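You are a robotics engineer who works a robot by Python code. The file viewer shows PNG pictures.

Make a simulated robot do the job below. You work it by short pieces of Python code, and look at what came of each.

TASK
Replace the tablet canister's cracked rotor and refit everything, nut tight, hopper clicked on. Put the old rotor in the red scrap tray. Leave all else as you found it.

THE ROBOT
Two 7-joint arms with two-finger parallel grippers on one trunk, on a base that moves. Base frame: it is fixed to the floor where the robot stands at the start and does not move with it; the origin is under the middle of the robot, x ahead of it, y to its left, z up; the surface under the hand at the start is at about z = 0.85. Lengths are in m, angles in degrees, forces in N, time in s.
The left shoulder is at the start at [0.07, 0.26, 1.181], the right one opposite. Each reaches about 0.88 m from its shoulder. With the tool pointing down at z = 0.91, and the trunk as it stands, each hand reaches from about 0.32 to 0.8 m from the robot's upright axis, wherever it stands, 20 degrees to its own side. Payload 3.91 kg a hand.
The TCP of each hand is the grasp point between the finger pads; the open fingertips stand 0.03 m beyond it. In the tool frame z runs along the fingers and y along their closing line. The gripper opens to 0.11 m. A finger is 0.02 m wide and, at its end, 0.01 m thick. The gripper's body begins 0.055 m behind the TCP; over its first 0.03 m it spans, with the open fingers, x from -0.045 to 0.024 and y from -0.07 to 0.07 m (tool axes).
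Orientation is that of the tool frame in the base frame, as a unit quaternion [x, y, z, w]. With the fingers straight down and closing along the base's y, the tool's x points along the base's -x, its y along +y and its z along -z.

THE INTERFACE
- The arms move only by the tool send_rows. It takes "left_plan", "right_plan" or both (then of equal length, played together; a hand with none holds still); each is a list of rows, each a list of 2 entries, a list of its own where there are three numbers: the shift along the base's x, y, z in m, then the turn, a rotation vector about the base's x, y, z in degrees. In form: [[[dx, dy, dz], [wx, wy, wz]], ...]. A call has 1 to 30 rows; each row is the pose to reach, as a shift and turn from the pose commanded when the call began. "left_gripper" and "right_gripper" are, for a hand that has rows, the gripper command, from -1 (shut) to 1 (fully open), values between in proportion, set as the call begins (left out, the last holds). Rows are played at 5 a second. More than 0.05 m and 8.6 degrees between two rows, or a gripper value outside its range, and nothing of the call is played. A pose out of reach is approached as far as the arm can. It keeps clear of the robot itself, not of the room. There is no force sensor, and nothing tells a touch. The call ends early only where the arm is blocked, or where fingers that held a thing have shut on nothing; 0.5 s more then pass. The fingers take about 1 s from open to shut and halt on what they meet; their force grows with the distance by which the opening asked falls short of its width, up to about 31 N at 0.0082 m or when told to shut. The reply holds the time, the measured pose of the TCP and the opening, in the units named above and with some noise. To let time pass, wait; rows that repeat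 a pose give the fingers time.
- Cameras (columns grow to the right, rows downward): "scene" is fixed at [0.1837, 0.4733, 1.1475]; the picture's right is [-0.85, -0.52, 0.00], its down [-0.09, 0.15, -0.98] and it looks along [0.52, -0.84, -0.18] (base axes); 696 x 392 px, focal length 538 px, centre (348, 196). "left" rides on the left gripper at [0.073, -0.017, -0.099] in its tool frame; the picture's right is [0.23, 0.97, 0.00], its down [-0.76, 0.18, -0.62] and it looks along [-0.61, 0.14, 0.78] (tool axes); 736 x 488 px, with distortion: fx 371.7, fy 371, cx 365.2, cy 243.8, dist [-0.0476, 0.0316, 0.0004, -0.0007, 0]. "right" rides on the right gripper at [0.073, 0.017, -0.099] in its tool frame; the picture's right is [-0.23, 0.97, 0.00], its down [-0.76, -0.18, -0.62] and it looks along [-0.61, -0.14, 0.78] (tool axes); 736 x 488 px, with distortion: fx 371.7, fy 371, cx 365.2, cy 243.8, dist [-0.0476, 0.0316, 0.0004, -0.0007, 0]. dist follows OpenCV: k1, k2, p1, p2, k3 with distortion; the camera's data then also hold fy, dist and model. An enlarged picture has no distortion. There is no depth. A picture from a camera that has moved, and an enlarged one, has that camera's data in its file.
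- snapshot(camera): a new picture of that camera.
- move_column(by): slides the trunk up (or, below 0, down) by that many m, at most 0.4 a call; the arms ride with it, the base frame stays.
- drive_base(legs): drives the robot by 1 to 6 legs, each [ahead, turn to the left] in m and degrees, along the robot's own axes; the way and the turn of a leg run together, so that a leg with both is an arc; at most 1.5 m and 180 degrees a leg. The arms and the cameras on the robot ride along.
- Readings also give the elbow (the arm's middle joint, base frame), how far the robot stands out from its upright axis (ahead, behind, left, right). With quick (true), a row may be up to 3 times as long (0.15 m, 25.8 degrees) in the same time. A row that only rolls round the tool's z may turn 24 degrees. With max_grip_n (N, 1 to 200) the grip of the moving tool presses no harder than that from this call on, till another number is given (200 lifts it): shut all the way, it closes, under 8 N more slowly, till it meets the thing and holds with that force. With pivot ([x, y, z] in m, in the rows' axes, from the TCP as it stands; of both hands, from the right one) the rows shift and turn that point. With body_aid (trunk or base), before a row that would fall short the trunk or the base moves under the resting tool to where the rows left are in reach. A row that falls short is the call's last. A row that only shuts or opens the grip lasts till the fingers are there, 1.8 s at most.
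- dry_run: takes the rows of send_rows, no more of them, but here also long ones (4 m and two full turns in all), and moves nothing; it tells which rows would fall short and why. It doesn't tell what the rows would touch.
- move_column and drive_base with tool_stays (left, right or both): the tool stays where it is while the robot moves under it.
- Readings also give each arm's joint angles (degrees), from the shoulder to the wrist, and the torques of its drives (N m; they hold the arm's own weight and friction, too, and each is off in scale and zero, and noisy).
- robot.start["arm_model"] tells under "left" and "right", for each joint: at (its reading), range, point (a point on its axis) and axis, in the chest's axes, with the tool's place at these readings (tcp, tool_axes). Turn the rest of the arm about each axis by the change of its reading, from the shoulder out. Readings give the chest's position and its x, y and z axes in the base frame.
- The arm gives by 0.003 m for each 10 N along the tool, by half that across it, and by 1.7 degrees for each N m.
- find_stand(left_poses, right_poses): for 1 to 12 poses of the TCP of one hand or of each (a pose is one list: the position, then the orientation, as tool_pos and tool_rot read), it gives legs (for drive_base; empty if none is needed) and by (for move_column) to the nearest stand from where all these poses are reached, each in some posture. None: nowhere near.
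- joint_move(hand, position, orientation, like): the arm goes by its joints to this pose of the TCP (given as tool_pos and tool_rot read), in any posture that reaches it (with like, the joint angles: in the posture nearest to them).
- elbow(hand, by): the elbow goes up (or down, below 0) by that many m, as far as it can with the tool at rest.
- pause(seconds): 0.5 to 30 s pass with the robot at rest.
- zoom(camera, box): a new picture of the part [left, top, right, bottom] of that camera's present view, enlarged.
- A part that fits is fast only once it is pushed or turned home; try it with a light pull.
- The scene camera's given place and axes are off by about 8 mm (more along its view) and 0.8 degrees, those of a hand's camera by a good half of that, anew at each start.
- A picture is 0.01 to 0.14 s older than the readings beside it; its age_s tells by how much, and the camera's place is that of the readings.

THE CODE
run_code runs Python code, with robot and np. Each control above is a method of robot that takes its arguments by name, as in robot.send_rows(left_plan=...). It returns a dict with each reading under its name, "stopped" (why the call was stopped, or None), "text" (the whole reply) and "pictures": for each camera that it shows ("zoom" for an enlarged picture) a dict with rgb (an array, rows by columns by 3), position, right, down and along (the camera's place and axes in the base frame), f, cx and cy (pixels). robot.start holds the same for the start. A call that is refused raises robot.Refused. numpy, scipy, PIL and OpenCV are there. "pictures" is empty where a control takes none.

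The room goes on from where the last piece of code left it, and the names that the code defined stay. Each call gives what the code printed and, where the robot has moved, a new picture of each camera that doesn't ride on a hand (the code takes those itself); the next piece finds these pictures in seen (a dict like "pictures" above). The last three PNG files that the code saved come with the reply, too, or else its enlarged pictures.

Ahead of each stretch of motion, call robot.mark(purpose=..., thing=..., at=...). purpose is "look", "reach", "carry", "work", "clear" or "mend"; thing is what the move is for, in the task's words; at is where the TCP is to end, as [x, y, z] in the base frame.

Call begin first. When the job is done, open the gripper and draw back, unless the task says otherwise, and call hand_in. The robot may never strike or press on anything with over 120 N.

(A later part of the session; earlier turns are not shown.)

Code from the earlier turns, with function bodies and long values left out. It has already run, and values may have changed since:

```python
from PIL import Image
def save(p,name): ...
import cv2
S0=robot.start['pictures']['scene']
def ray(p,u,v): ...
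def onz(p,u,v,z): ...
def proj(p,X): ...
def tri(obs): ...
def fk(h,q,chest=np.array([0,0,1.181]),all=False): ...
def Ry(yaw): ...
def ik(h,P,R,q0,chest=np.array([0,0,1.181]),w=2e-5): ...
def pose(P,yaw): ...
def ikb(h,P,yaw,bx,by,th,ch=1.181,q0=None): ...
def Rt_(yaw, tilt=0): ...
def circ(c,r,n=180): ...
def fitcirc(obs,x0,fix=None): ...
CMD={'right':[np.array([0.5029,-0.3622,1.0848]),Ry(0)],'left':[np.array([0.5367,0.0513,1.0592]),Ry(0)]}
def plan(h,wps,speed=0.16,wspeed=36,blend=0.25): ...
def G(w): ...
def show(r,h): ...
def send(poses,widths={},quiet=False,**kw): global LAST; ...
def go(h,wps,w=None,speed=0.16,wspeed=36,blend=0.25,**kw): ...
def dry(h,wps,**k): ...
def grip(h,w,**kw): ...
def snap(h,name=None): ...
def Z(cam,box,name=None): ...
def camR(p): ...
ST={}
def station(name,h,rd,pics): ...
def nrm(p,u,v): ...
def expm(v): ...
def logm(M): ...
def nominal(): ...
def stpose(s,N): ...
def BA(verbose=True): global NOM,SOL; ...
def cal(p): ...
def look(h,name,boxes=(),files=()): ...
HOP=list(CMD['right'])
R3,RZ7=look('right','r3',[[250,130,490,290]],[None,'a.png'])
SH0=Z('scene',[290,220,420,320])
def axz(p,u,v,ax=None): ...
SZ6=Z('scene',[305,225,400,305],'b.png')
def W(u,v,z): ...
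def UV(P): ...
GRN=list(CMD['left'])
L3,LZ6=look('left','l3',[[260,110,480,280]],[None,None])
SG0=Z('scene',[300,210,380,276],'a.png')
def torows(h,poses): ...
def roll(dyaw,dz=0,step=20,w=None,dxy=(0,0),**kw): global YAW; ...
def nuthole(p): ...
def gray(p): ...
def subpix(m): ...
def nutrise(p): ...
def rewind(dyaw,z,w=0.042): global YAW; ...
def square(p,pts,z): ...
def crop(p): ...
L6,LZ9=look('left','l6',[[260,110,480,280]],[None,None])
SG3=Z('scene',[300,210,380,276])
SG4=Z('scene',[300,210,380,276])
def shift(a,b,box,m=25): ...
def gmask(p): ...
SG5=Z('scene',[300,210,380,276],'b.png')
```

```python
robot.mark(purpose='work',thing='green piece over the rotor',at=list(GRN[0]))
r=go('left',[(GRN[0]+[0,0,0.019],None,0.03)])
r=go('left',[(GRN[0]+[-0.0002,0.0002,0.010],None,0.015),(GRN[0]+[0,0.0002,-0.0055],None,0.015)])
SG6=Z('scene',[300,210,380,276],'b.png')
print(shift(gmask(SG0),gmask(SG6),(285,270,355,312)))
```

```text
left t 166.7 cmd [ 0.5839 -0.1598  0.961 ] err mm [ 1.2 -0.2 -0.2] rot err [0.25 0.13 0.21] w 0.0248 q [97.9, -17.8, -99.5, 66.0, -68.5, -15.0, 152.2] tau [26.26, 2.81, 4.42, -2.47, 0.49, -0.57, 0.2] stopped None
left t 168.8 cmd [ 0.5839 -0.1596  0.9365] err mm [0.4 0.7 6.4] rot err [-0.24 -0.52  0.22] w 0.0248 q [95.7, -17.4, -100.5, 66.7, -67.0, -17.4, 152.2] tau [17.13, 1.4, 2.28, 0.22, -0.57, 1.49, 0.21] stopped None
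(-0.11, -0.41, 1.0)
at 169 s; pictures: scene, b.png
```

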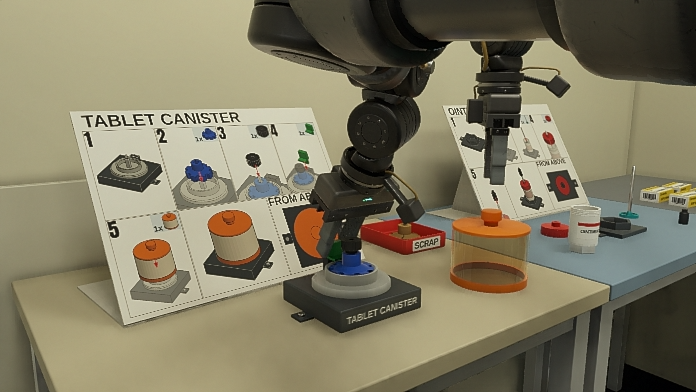

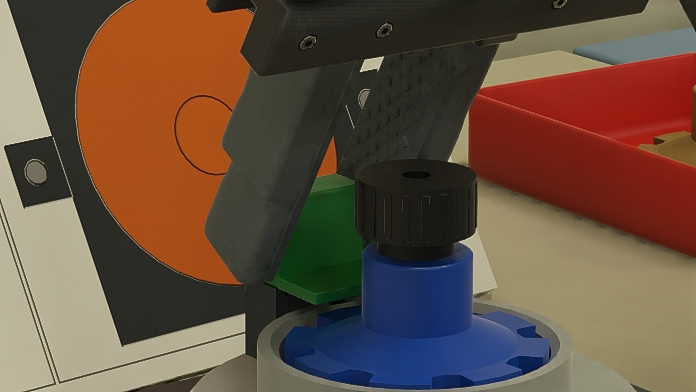

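```python
R33,RZ34=look('right','r33',[[260,50,460,200]],[None,'a.png'])
robot.mark(purpose='clear',thing='green piece over the rotor',at=[0.56,0.12,1.06])
r=go('left',[(GRN[0]+[0,0,-0.0005],None,0.025)])
pl=[tuple(CMD['left'])]*3+plan('left',[(GRN[0]+[0,0,0.075],None,0.1),([0.56,0.12,1.06],None,0.18)])
PH=np.array([0.42,-0.35,0.9705])
pr=plan('right',[(PH+[0,0,0.012],None,0.07),(PH,None,0.025)])
pr=[tuple(CMD['right'])]*(len(pl)-len(pr))+pr
r=send({'left':pl,'right':pr},{'left':0.05})
SG7=Z('scene',[305,225,400,305])
print(shift(gmask(SZ6),gmask(SG7),(195,60,290,185)))
Image.fromarray(np.vstack([SZ6['rgb'],SG7['rgb']])).save('b.png')
R34,RZ35=look('right','r34',[[250,130,490,290]],[None,None])
Image.fromarray(np.vstack([RZ7['rgb'],RZ35['rgb']])).save('c.png')
```

```text
r33 pose [ 0.4207 -0.3493  1.0399] minus cmd [ 0.7  0.7 -0.1]
left t 169.6 cmd [ 0.5839 -0.1598  0.9415] err mm [0.6 0.7 1.5] rot err [0.11 0.01 0.16] w 0.0248 q [95.8, -17.6, -100.3, 66.2, -67.4, -16.9, 151.9] tau [25.26, 1.05, 4.48, -1.99, 0.28, 0.12, 0.21] stopped None
left t 174.6 cmd [0.56 0.12 1.06] err mm [-0.6 -0.9 -1.2] rot err [0.11 0.01 0.16] w 0.0498 q [111.9, 26.0, -97.6, 114.1, -72.4, -8.9, 157.5] tau [24.27, -0.44, 5.07, -3.52, 0.37, -0.58, 0.21] stopped None
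right t 174.6 cmd [ 0.42   -0.35    0.9705] err mm [0.1 1.6 0.6] rot err [ 0.    0.   -0.18] w 0.0539 q [123.9, 50.9, -126.5, 127.5, -70.3, 10.9, 136.9] tau [21.87, -7.86, 7.23, -0.92, -0.02, 0.12, 0.15] stopped None
(0.52, -0.01, 1.0)
r34 pose [ 0.4205 -0.3483  0.9719] minus cmd [0.5 1.7 1.4]
at 175 s; pictures: scene, a.png, b.png, c.png
```

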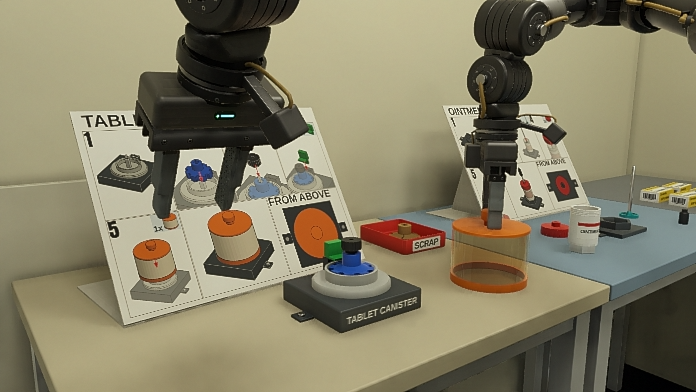

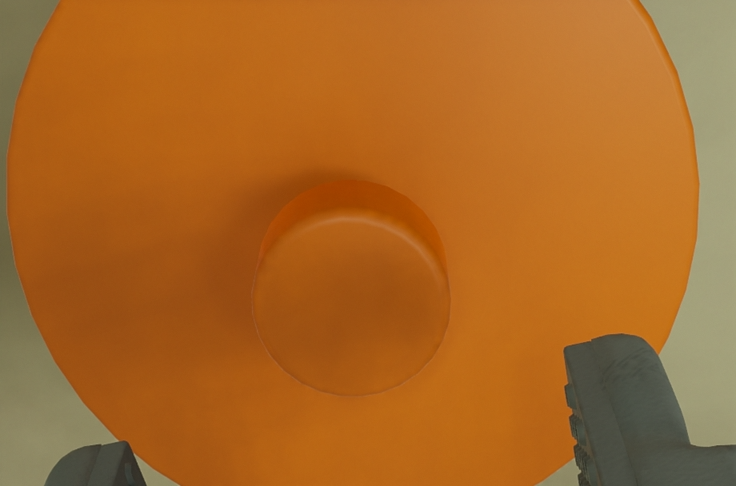

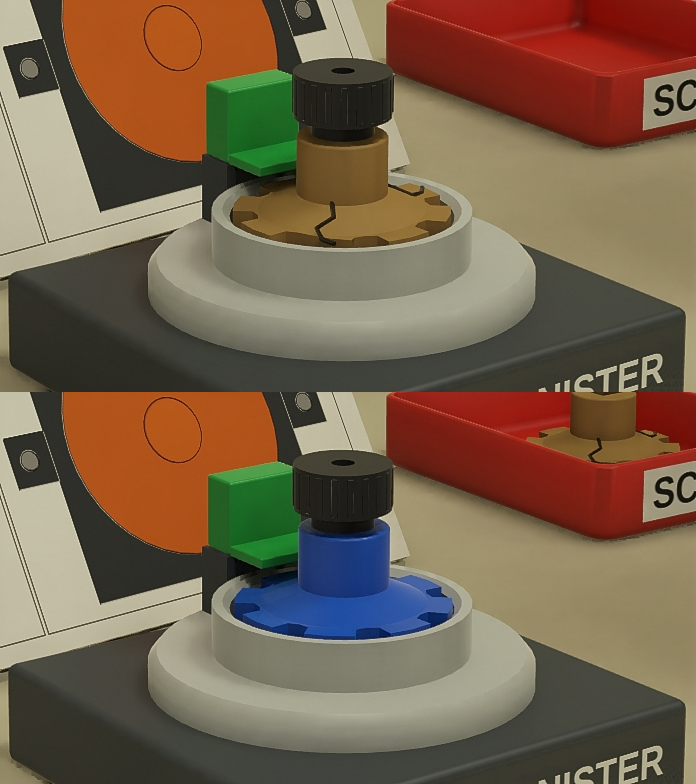

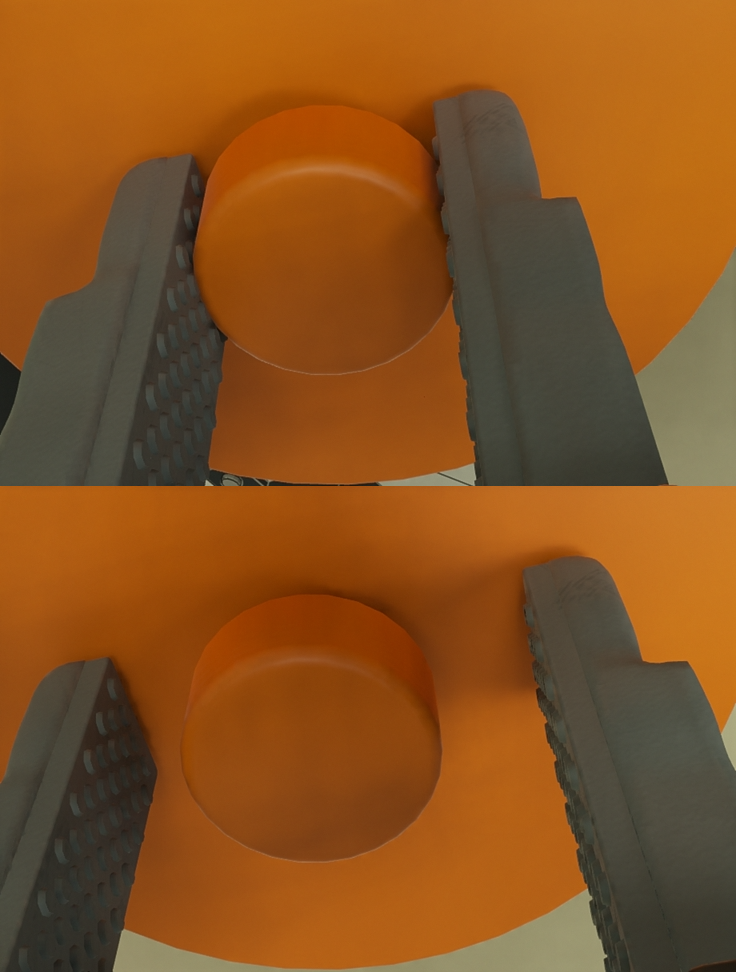

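```python
robot.mark(purpose='reach',thing='hopper',at=list(PH))
r=send({'right':[(PH+[0.0006,-0.0014,0],Ry(25))]},{'right':0})
PH=CMD['right'][0].copy()
robot.mark(purpose='carry',thing='hopper',at=list(HOP[0]))
wp=[(PH+[0,0,0.02],None,0.06),(PH+[0,0,0.135],),(HOP[0]+[0,0,0.112],),(HOP[0]+[0,0,0.074],None,0.05)]
ps=plan('right',wp)
txt=robot.dry_run(right_plan=torows('right',ps))['text'];print(len(ps),txt)
if 'every row' in txt:
    r=send({'right':ps})
    R35,RZ36=look('right','r35',[[250,130,490,290]],[None,None])
    Image.fromarray(np.vstack([RZ7['rgb'],RZ36['rgb']])).save('c.png')
    Z('scene',[280,160,430,320],'b.png')
```

```text
right t 175.5 cmd [ 0.4206 -0.3514  0.9705] err mm [0.6 0.2 1.9] rot err [ 0.    0.   -0.04] w 0.0307 q [123.9, 51.2, -126.5, 127.3, -70.5, 10.8, 136.5] tau [20.32, -7.74, 6.6, -1.79, -0.01, -0.05, 0.17] stopped None
18 every row is in reach
right t 179.6 cmd [ 0.5545 -0.1483  1.0755] err mm [0.5 0.7 2.2] rot err [ 0.    0.   -0.18] w 0.0307 q [125.5, 13.9, -120.4, 91.2, -68.5, 33.8, 139.6] tau [29.92, 0.11, 6.77, -4.49, 0.1, -0.03, 0.17] stopped None
r35 pose [ 0.5541 -0.1476  1.0768] minus cmd [-0.4  0.7  1.3]
at 180 s; pictures: scene, c.png, b.png
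```

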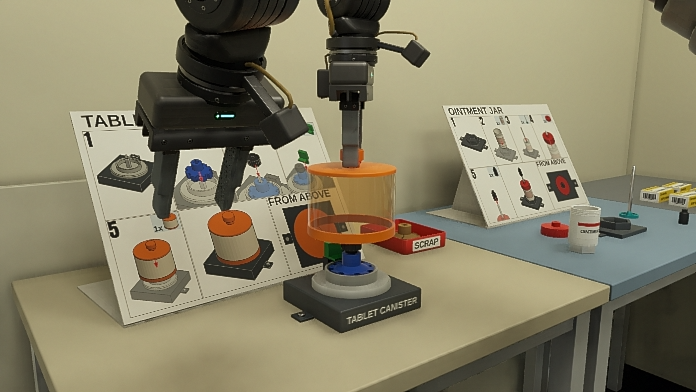

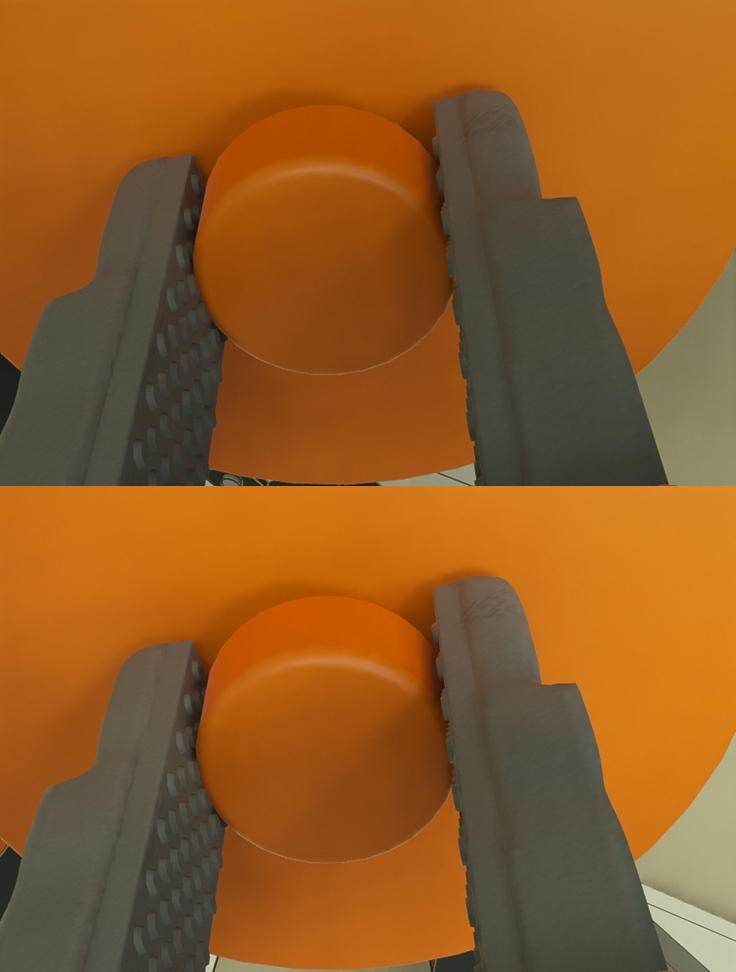

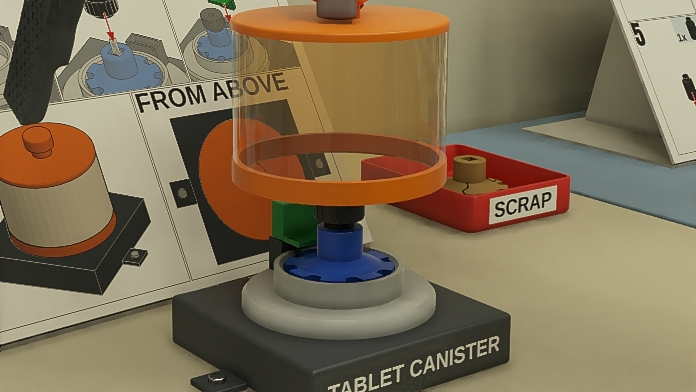

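```python
robot.mark(purpose='carry',thing='hopper',at=list(HOP[0]))
r=go('right',[(HOP[0]+[0.0002,0,0.018],None,0.05),(HOP[0]+[0.0002,0,0.0],None,0.018)])
R36,RZ37=look('right','r36',[[250,130,490,290]],[None,None])
def omask(p):
    a=p['rgb'].astype(np.float32); return {'rgb':np.repeat(np.clip((a[...,0]-1.6*a[...,1]),0,20)[...,None],3,2),'f':p['f']}
SH1=Z('scene',[290,220,420,320])
print(shift(omask(SH0),omask(SH1),(155,235,515,325)))
Image.fromarray(np.vstack([SH0['rgb'],SH1['rgb']])).save('b.png')
```

```text
right t 182.2 cmd [ 0.5547 -0.1483  1.0015] err mm [0.1 0.2 2.1] rot err [ 0.    0.   -0.18] w 0.0307 q [118.1, 14.4, -121.7, 93.8, -64.1, 25.5, 142.7] tau [30.06, 0.12, 6.21, -4.29, 0.16, -0.13, 0.09] stopped None
r36 pose [ 0.5549 -0.1476  1.0032] minus cmd [0.2 0.7 1.7]
(-0.76, 0.64, 0.99)
at 182 s; pictures: scene, b.png
```

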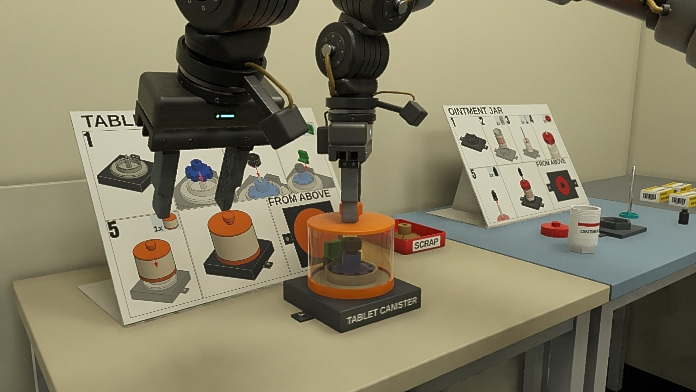

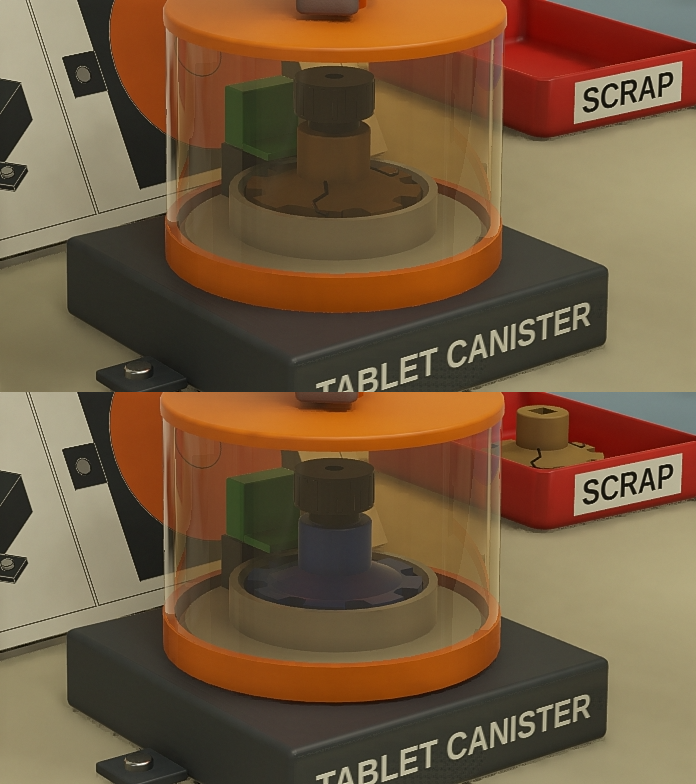

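```python
PC=HOP[0]+[-0.0003,-0.0003,0]
robot.mark(purpose='work',thing='hopper',at=list(PC))
r=go('right',[(PC+[0,0,-0.0075],None,0.012)])
R37,RZ38=look('right','r37',[[250,130,490,290]],[None,None])
SH2=Z('scene',[290,220,420,320])
print(shift(omask(SH0),omask(SH2),(155,235,515,325)))
Image.fromarray(np.vstack([SH0['rgb'],SH2['rgb']])).save('b.png')
Image.fromarray(np.vstack([RZ37['rgb'],RZ38['rgb']])).save('c.png')
```

```text
right t 183.3 cmd [ 0.5542 -0.1486  0.994 ] err mm [-0.3  1.2  8.4] rot err [ 0.02 -0.11 -0.18] w 0.0307 q [117.8, 14.6, -121.7, 93.8, -64.1, 25.1, 142.7] tau [20.89, -0.1, 3.75, -1.96, 0.15, -0.29, 0.06] stopped None
r37 pose [ 0.5538 -0.1477  1.0022] minus cmd [-0.4  0.9  8.2]
(-0.08, -0.28, 1.0)
at 183 s; pictures: scene, b.png, c.png
```

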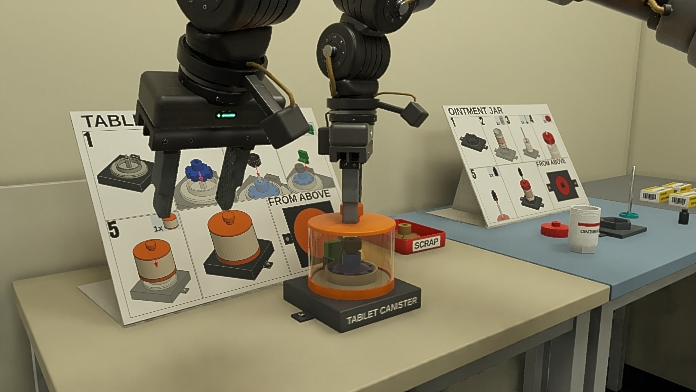

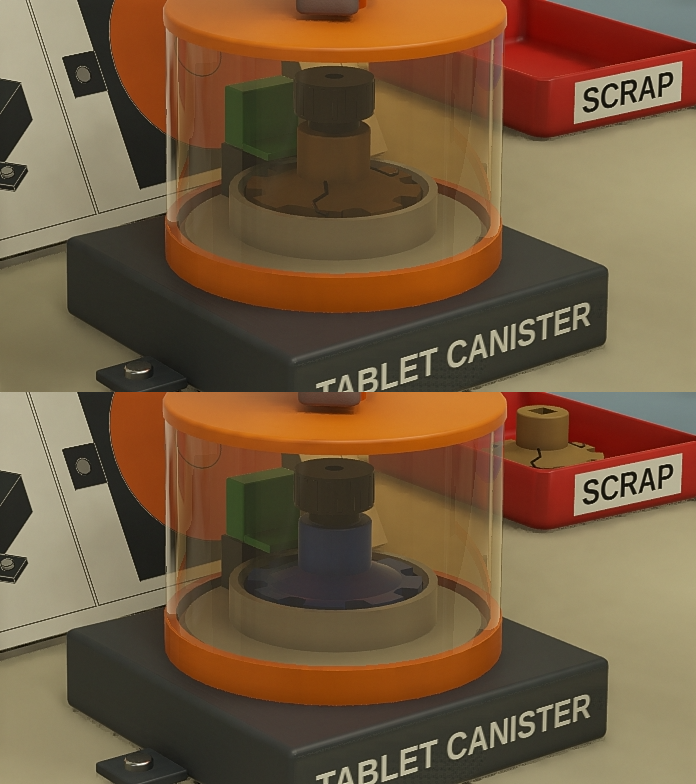

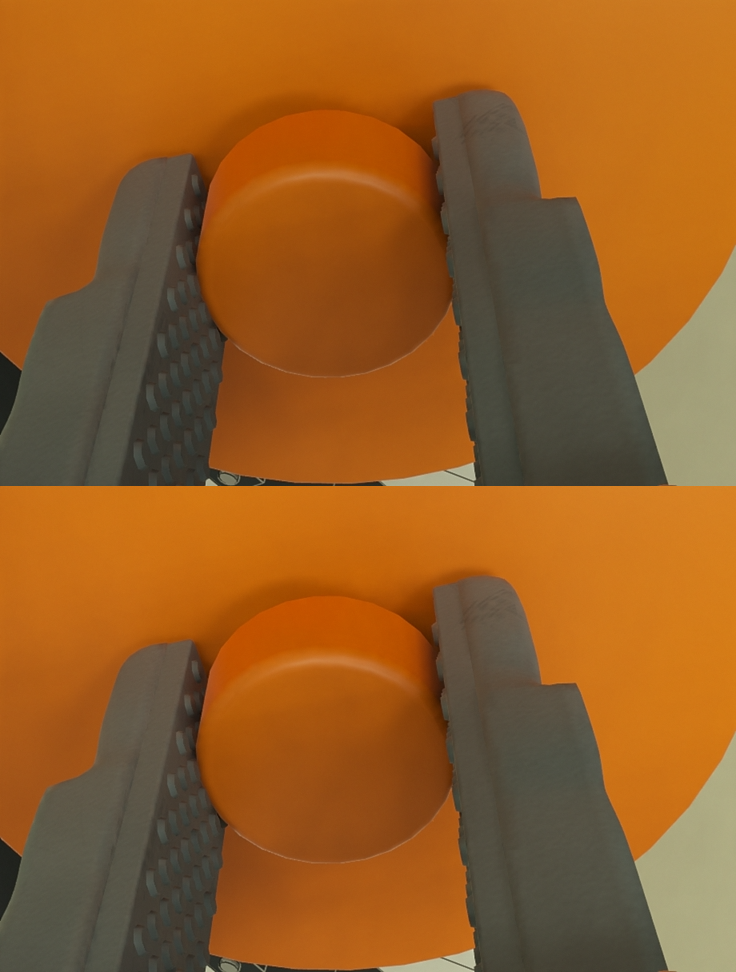

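```python
robot.mark(purpose='work',thing='hopper',at=list(PC+[0,0,0.0016]))
r=go('right',[(PC+[0,0,0.0016],None,0.012)])
SH3=Z('scene',[290,220,420,320],'b.png')
print(shift(omask(SH0),omask(SH3),(155,235,515,325)))
```

```text
right t 184.7 cmd [ 0.5542 -0.1486  1.0031] err mm [-0.3  1.2 -0.7] rot err [ 0.02 -0.11 -0.18] w 0.0307 q [117.9, 14.7, -121.4, 94.2, -64.3, 25.0, 142.9] tau [36.23, 2.2, 7.58, -5.06, -0.32, -0.35, 0.09] stopped None
(-0.06, -0.28, 1.0)
at 185 s; pictures: scene, b.png
```

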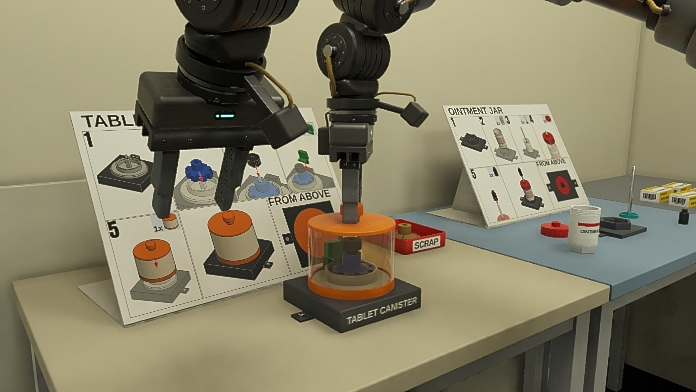

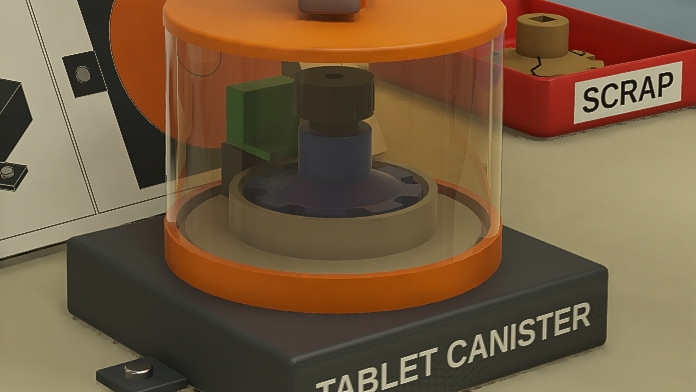

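```python
robot.mark(purpose='clear',thing='hopper',at=[0.51,-0.28,1.10])
hold=[(PC+[0,0,0.0003],Ry(25))]*3
r=send({'right':hold+plan('right',[(PC+[0,0,0.07],None,0.1),([0.51,-0.28,1.10],)])},{'right':0.11})
SH4=Z('scene',[290,220,420,320],'a.png')
print(shift(omask(SH0),omask(SH4),(155,235,515,325)))
SF=snap('scene')
Image.fromarray(np.vstack([S0['rgb'],SF['rgb']])).save('b.png')
snap('right','c.png');
```

```text
right t 187.8 cmd [ 0.51 -0.28  1.1 ] err mm [-0.1 -1.1  1.2] rot err [ 0.02 -0.11 -0.18] w 0.1099 q [133.9, 32.4, -124.8, 104.9, -72.4, 32.4, 131.5] tau [24.35, -5.45, 6.37, -3.77, 0.03, -0.06, 0.17] stopped None
(-0.07, -0.28, 1.0)
at 188 s; pictures: scene, a.png, b.png, c.png
```

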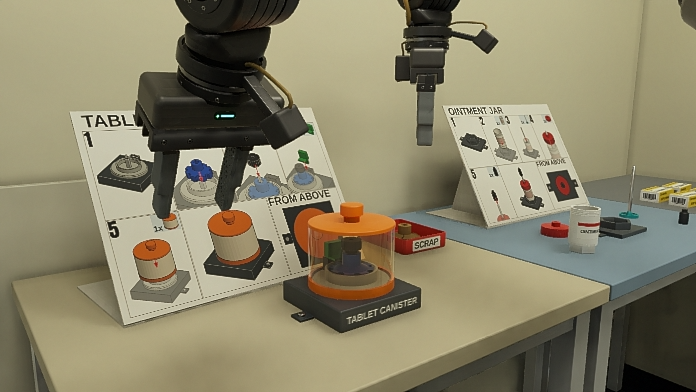

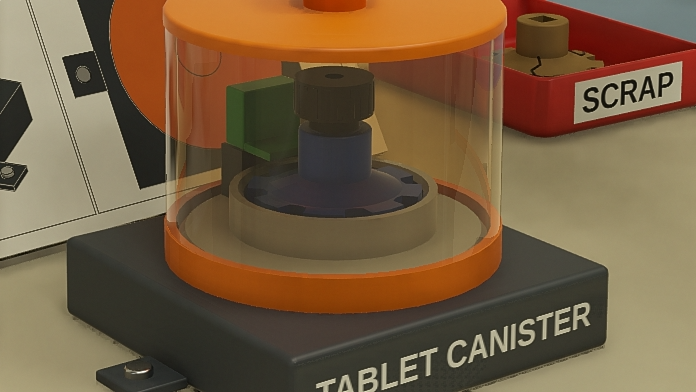

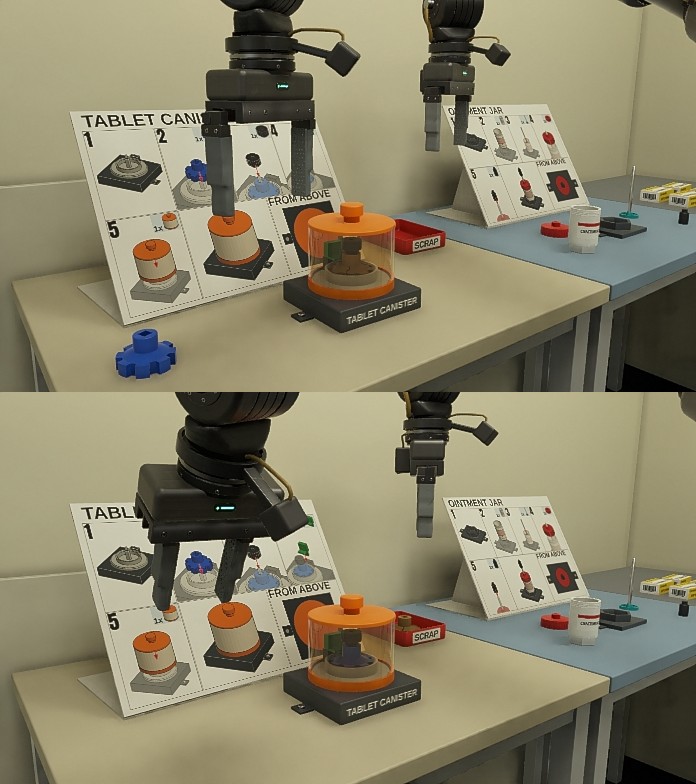

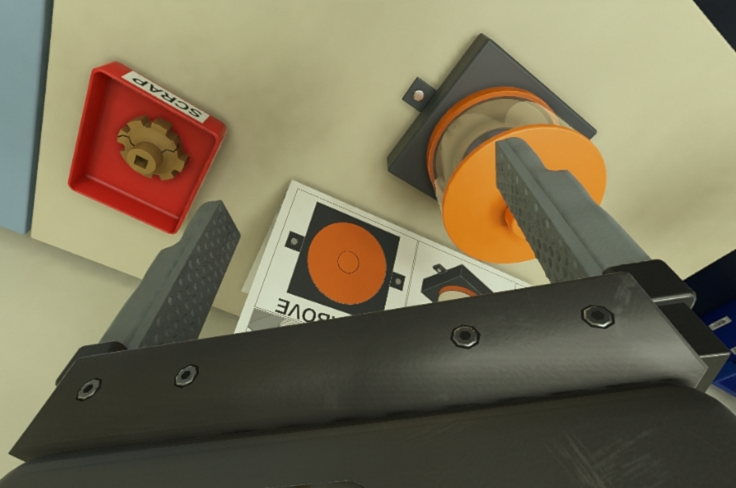

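Request:
hand_in()

```text
Handed in.
```

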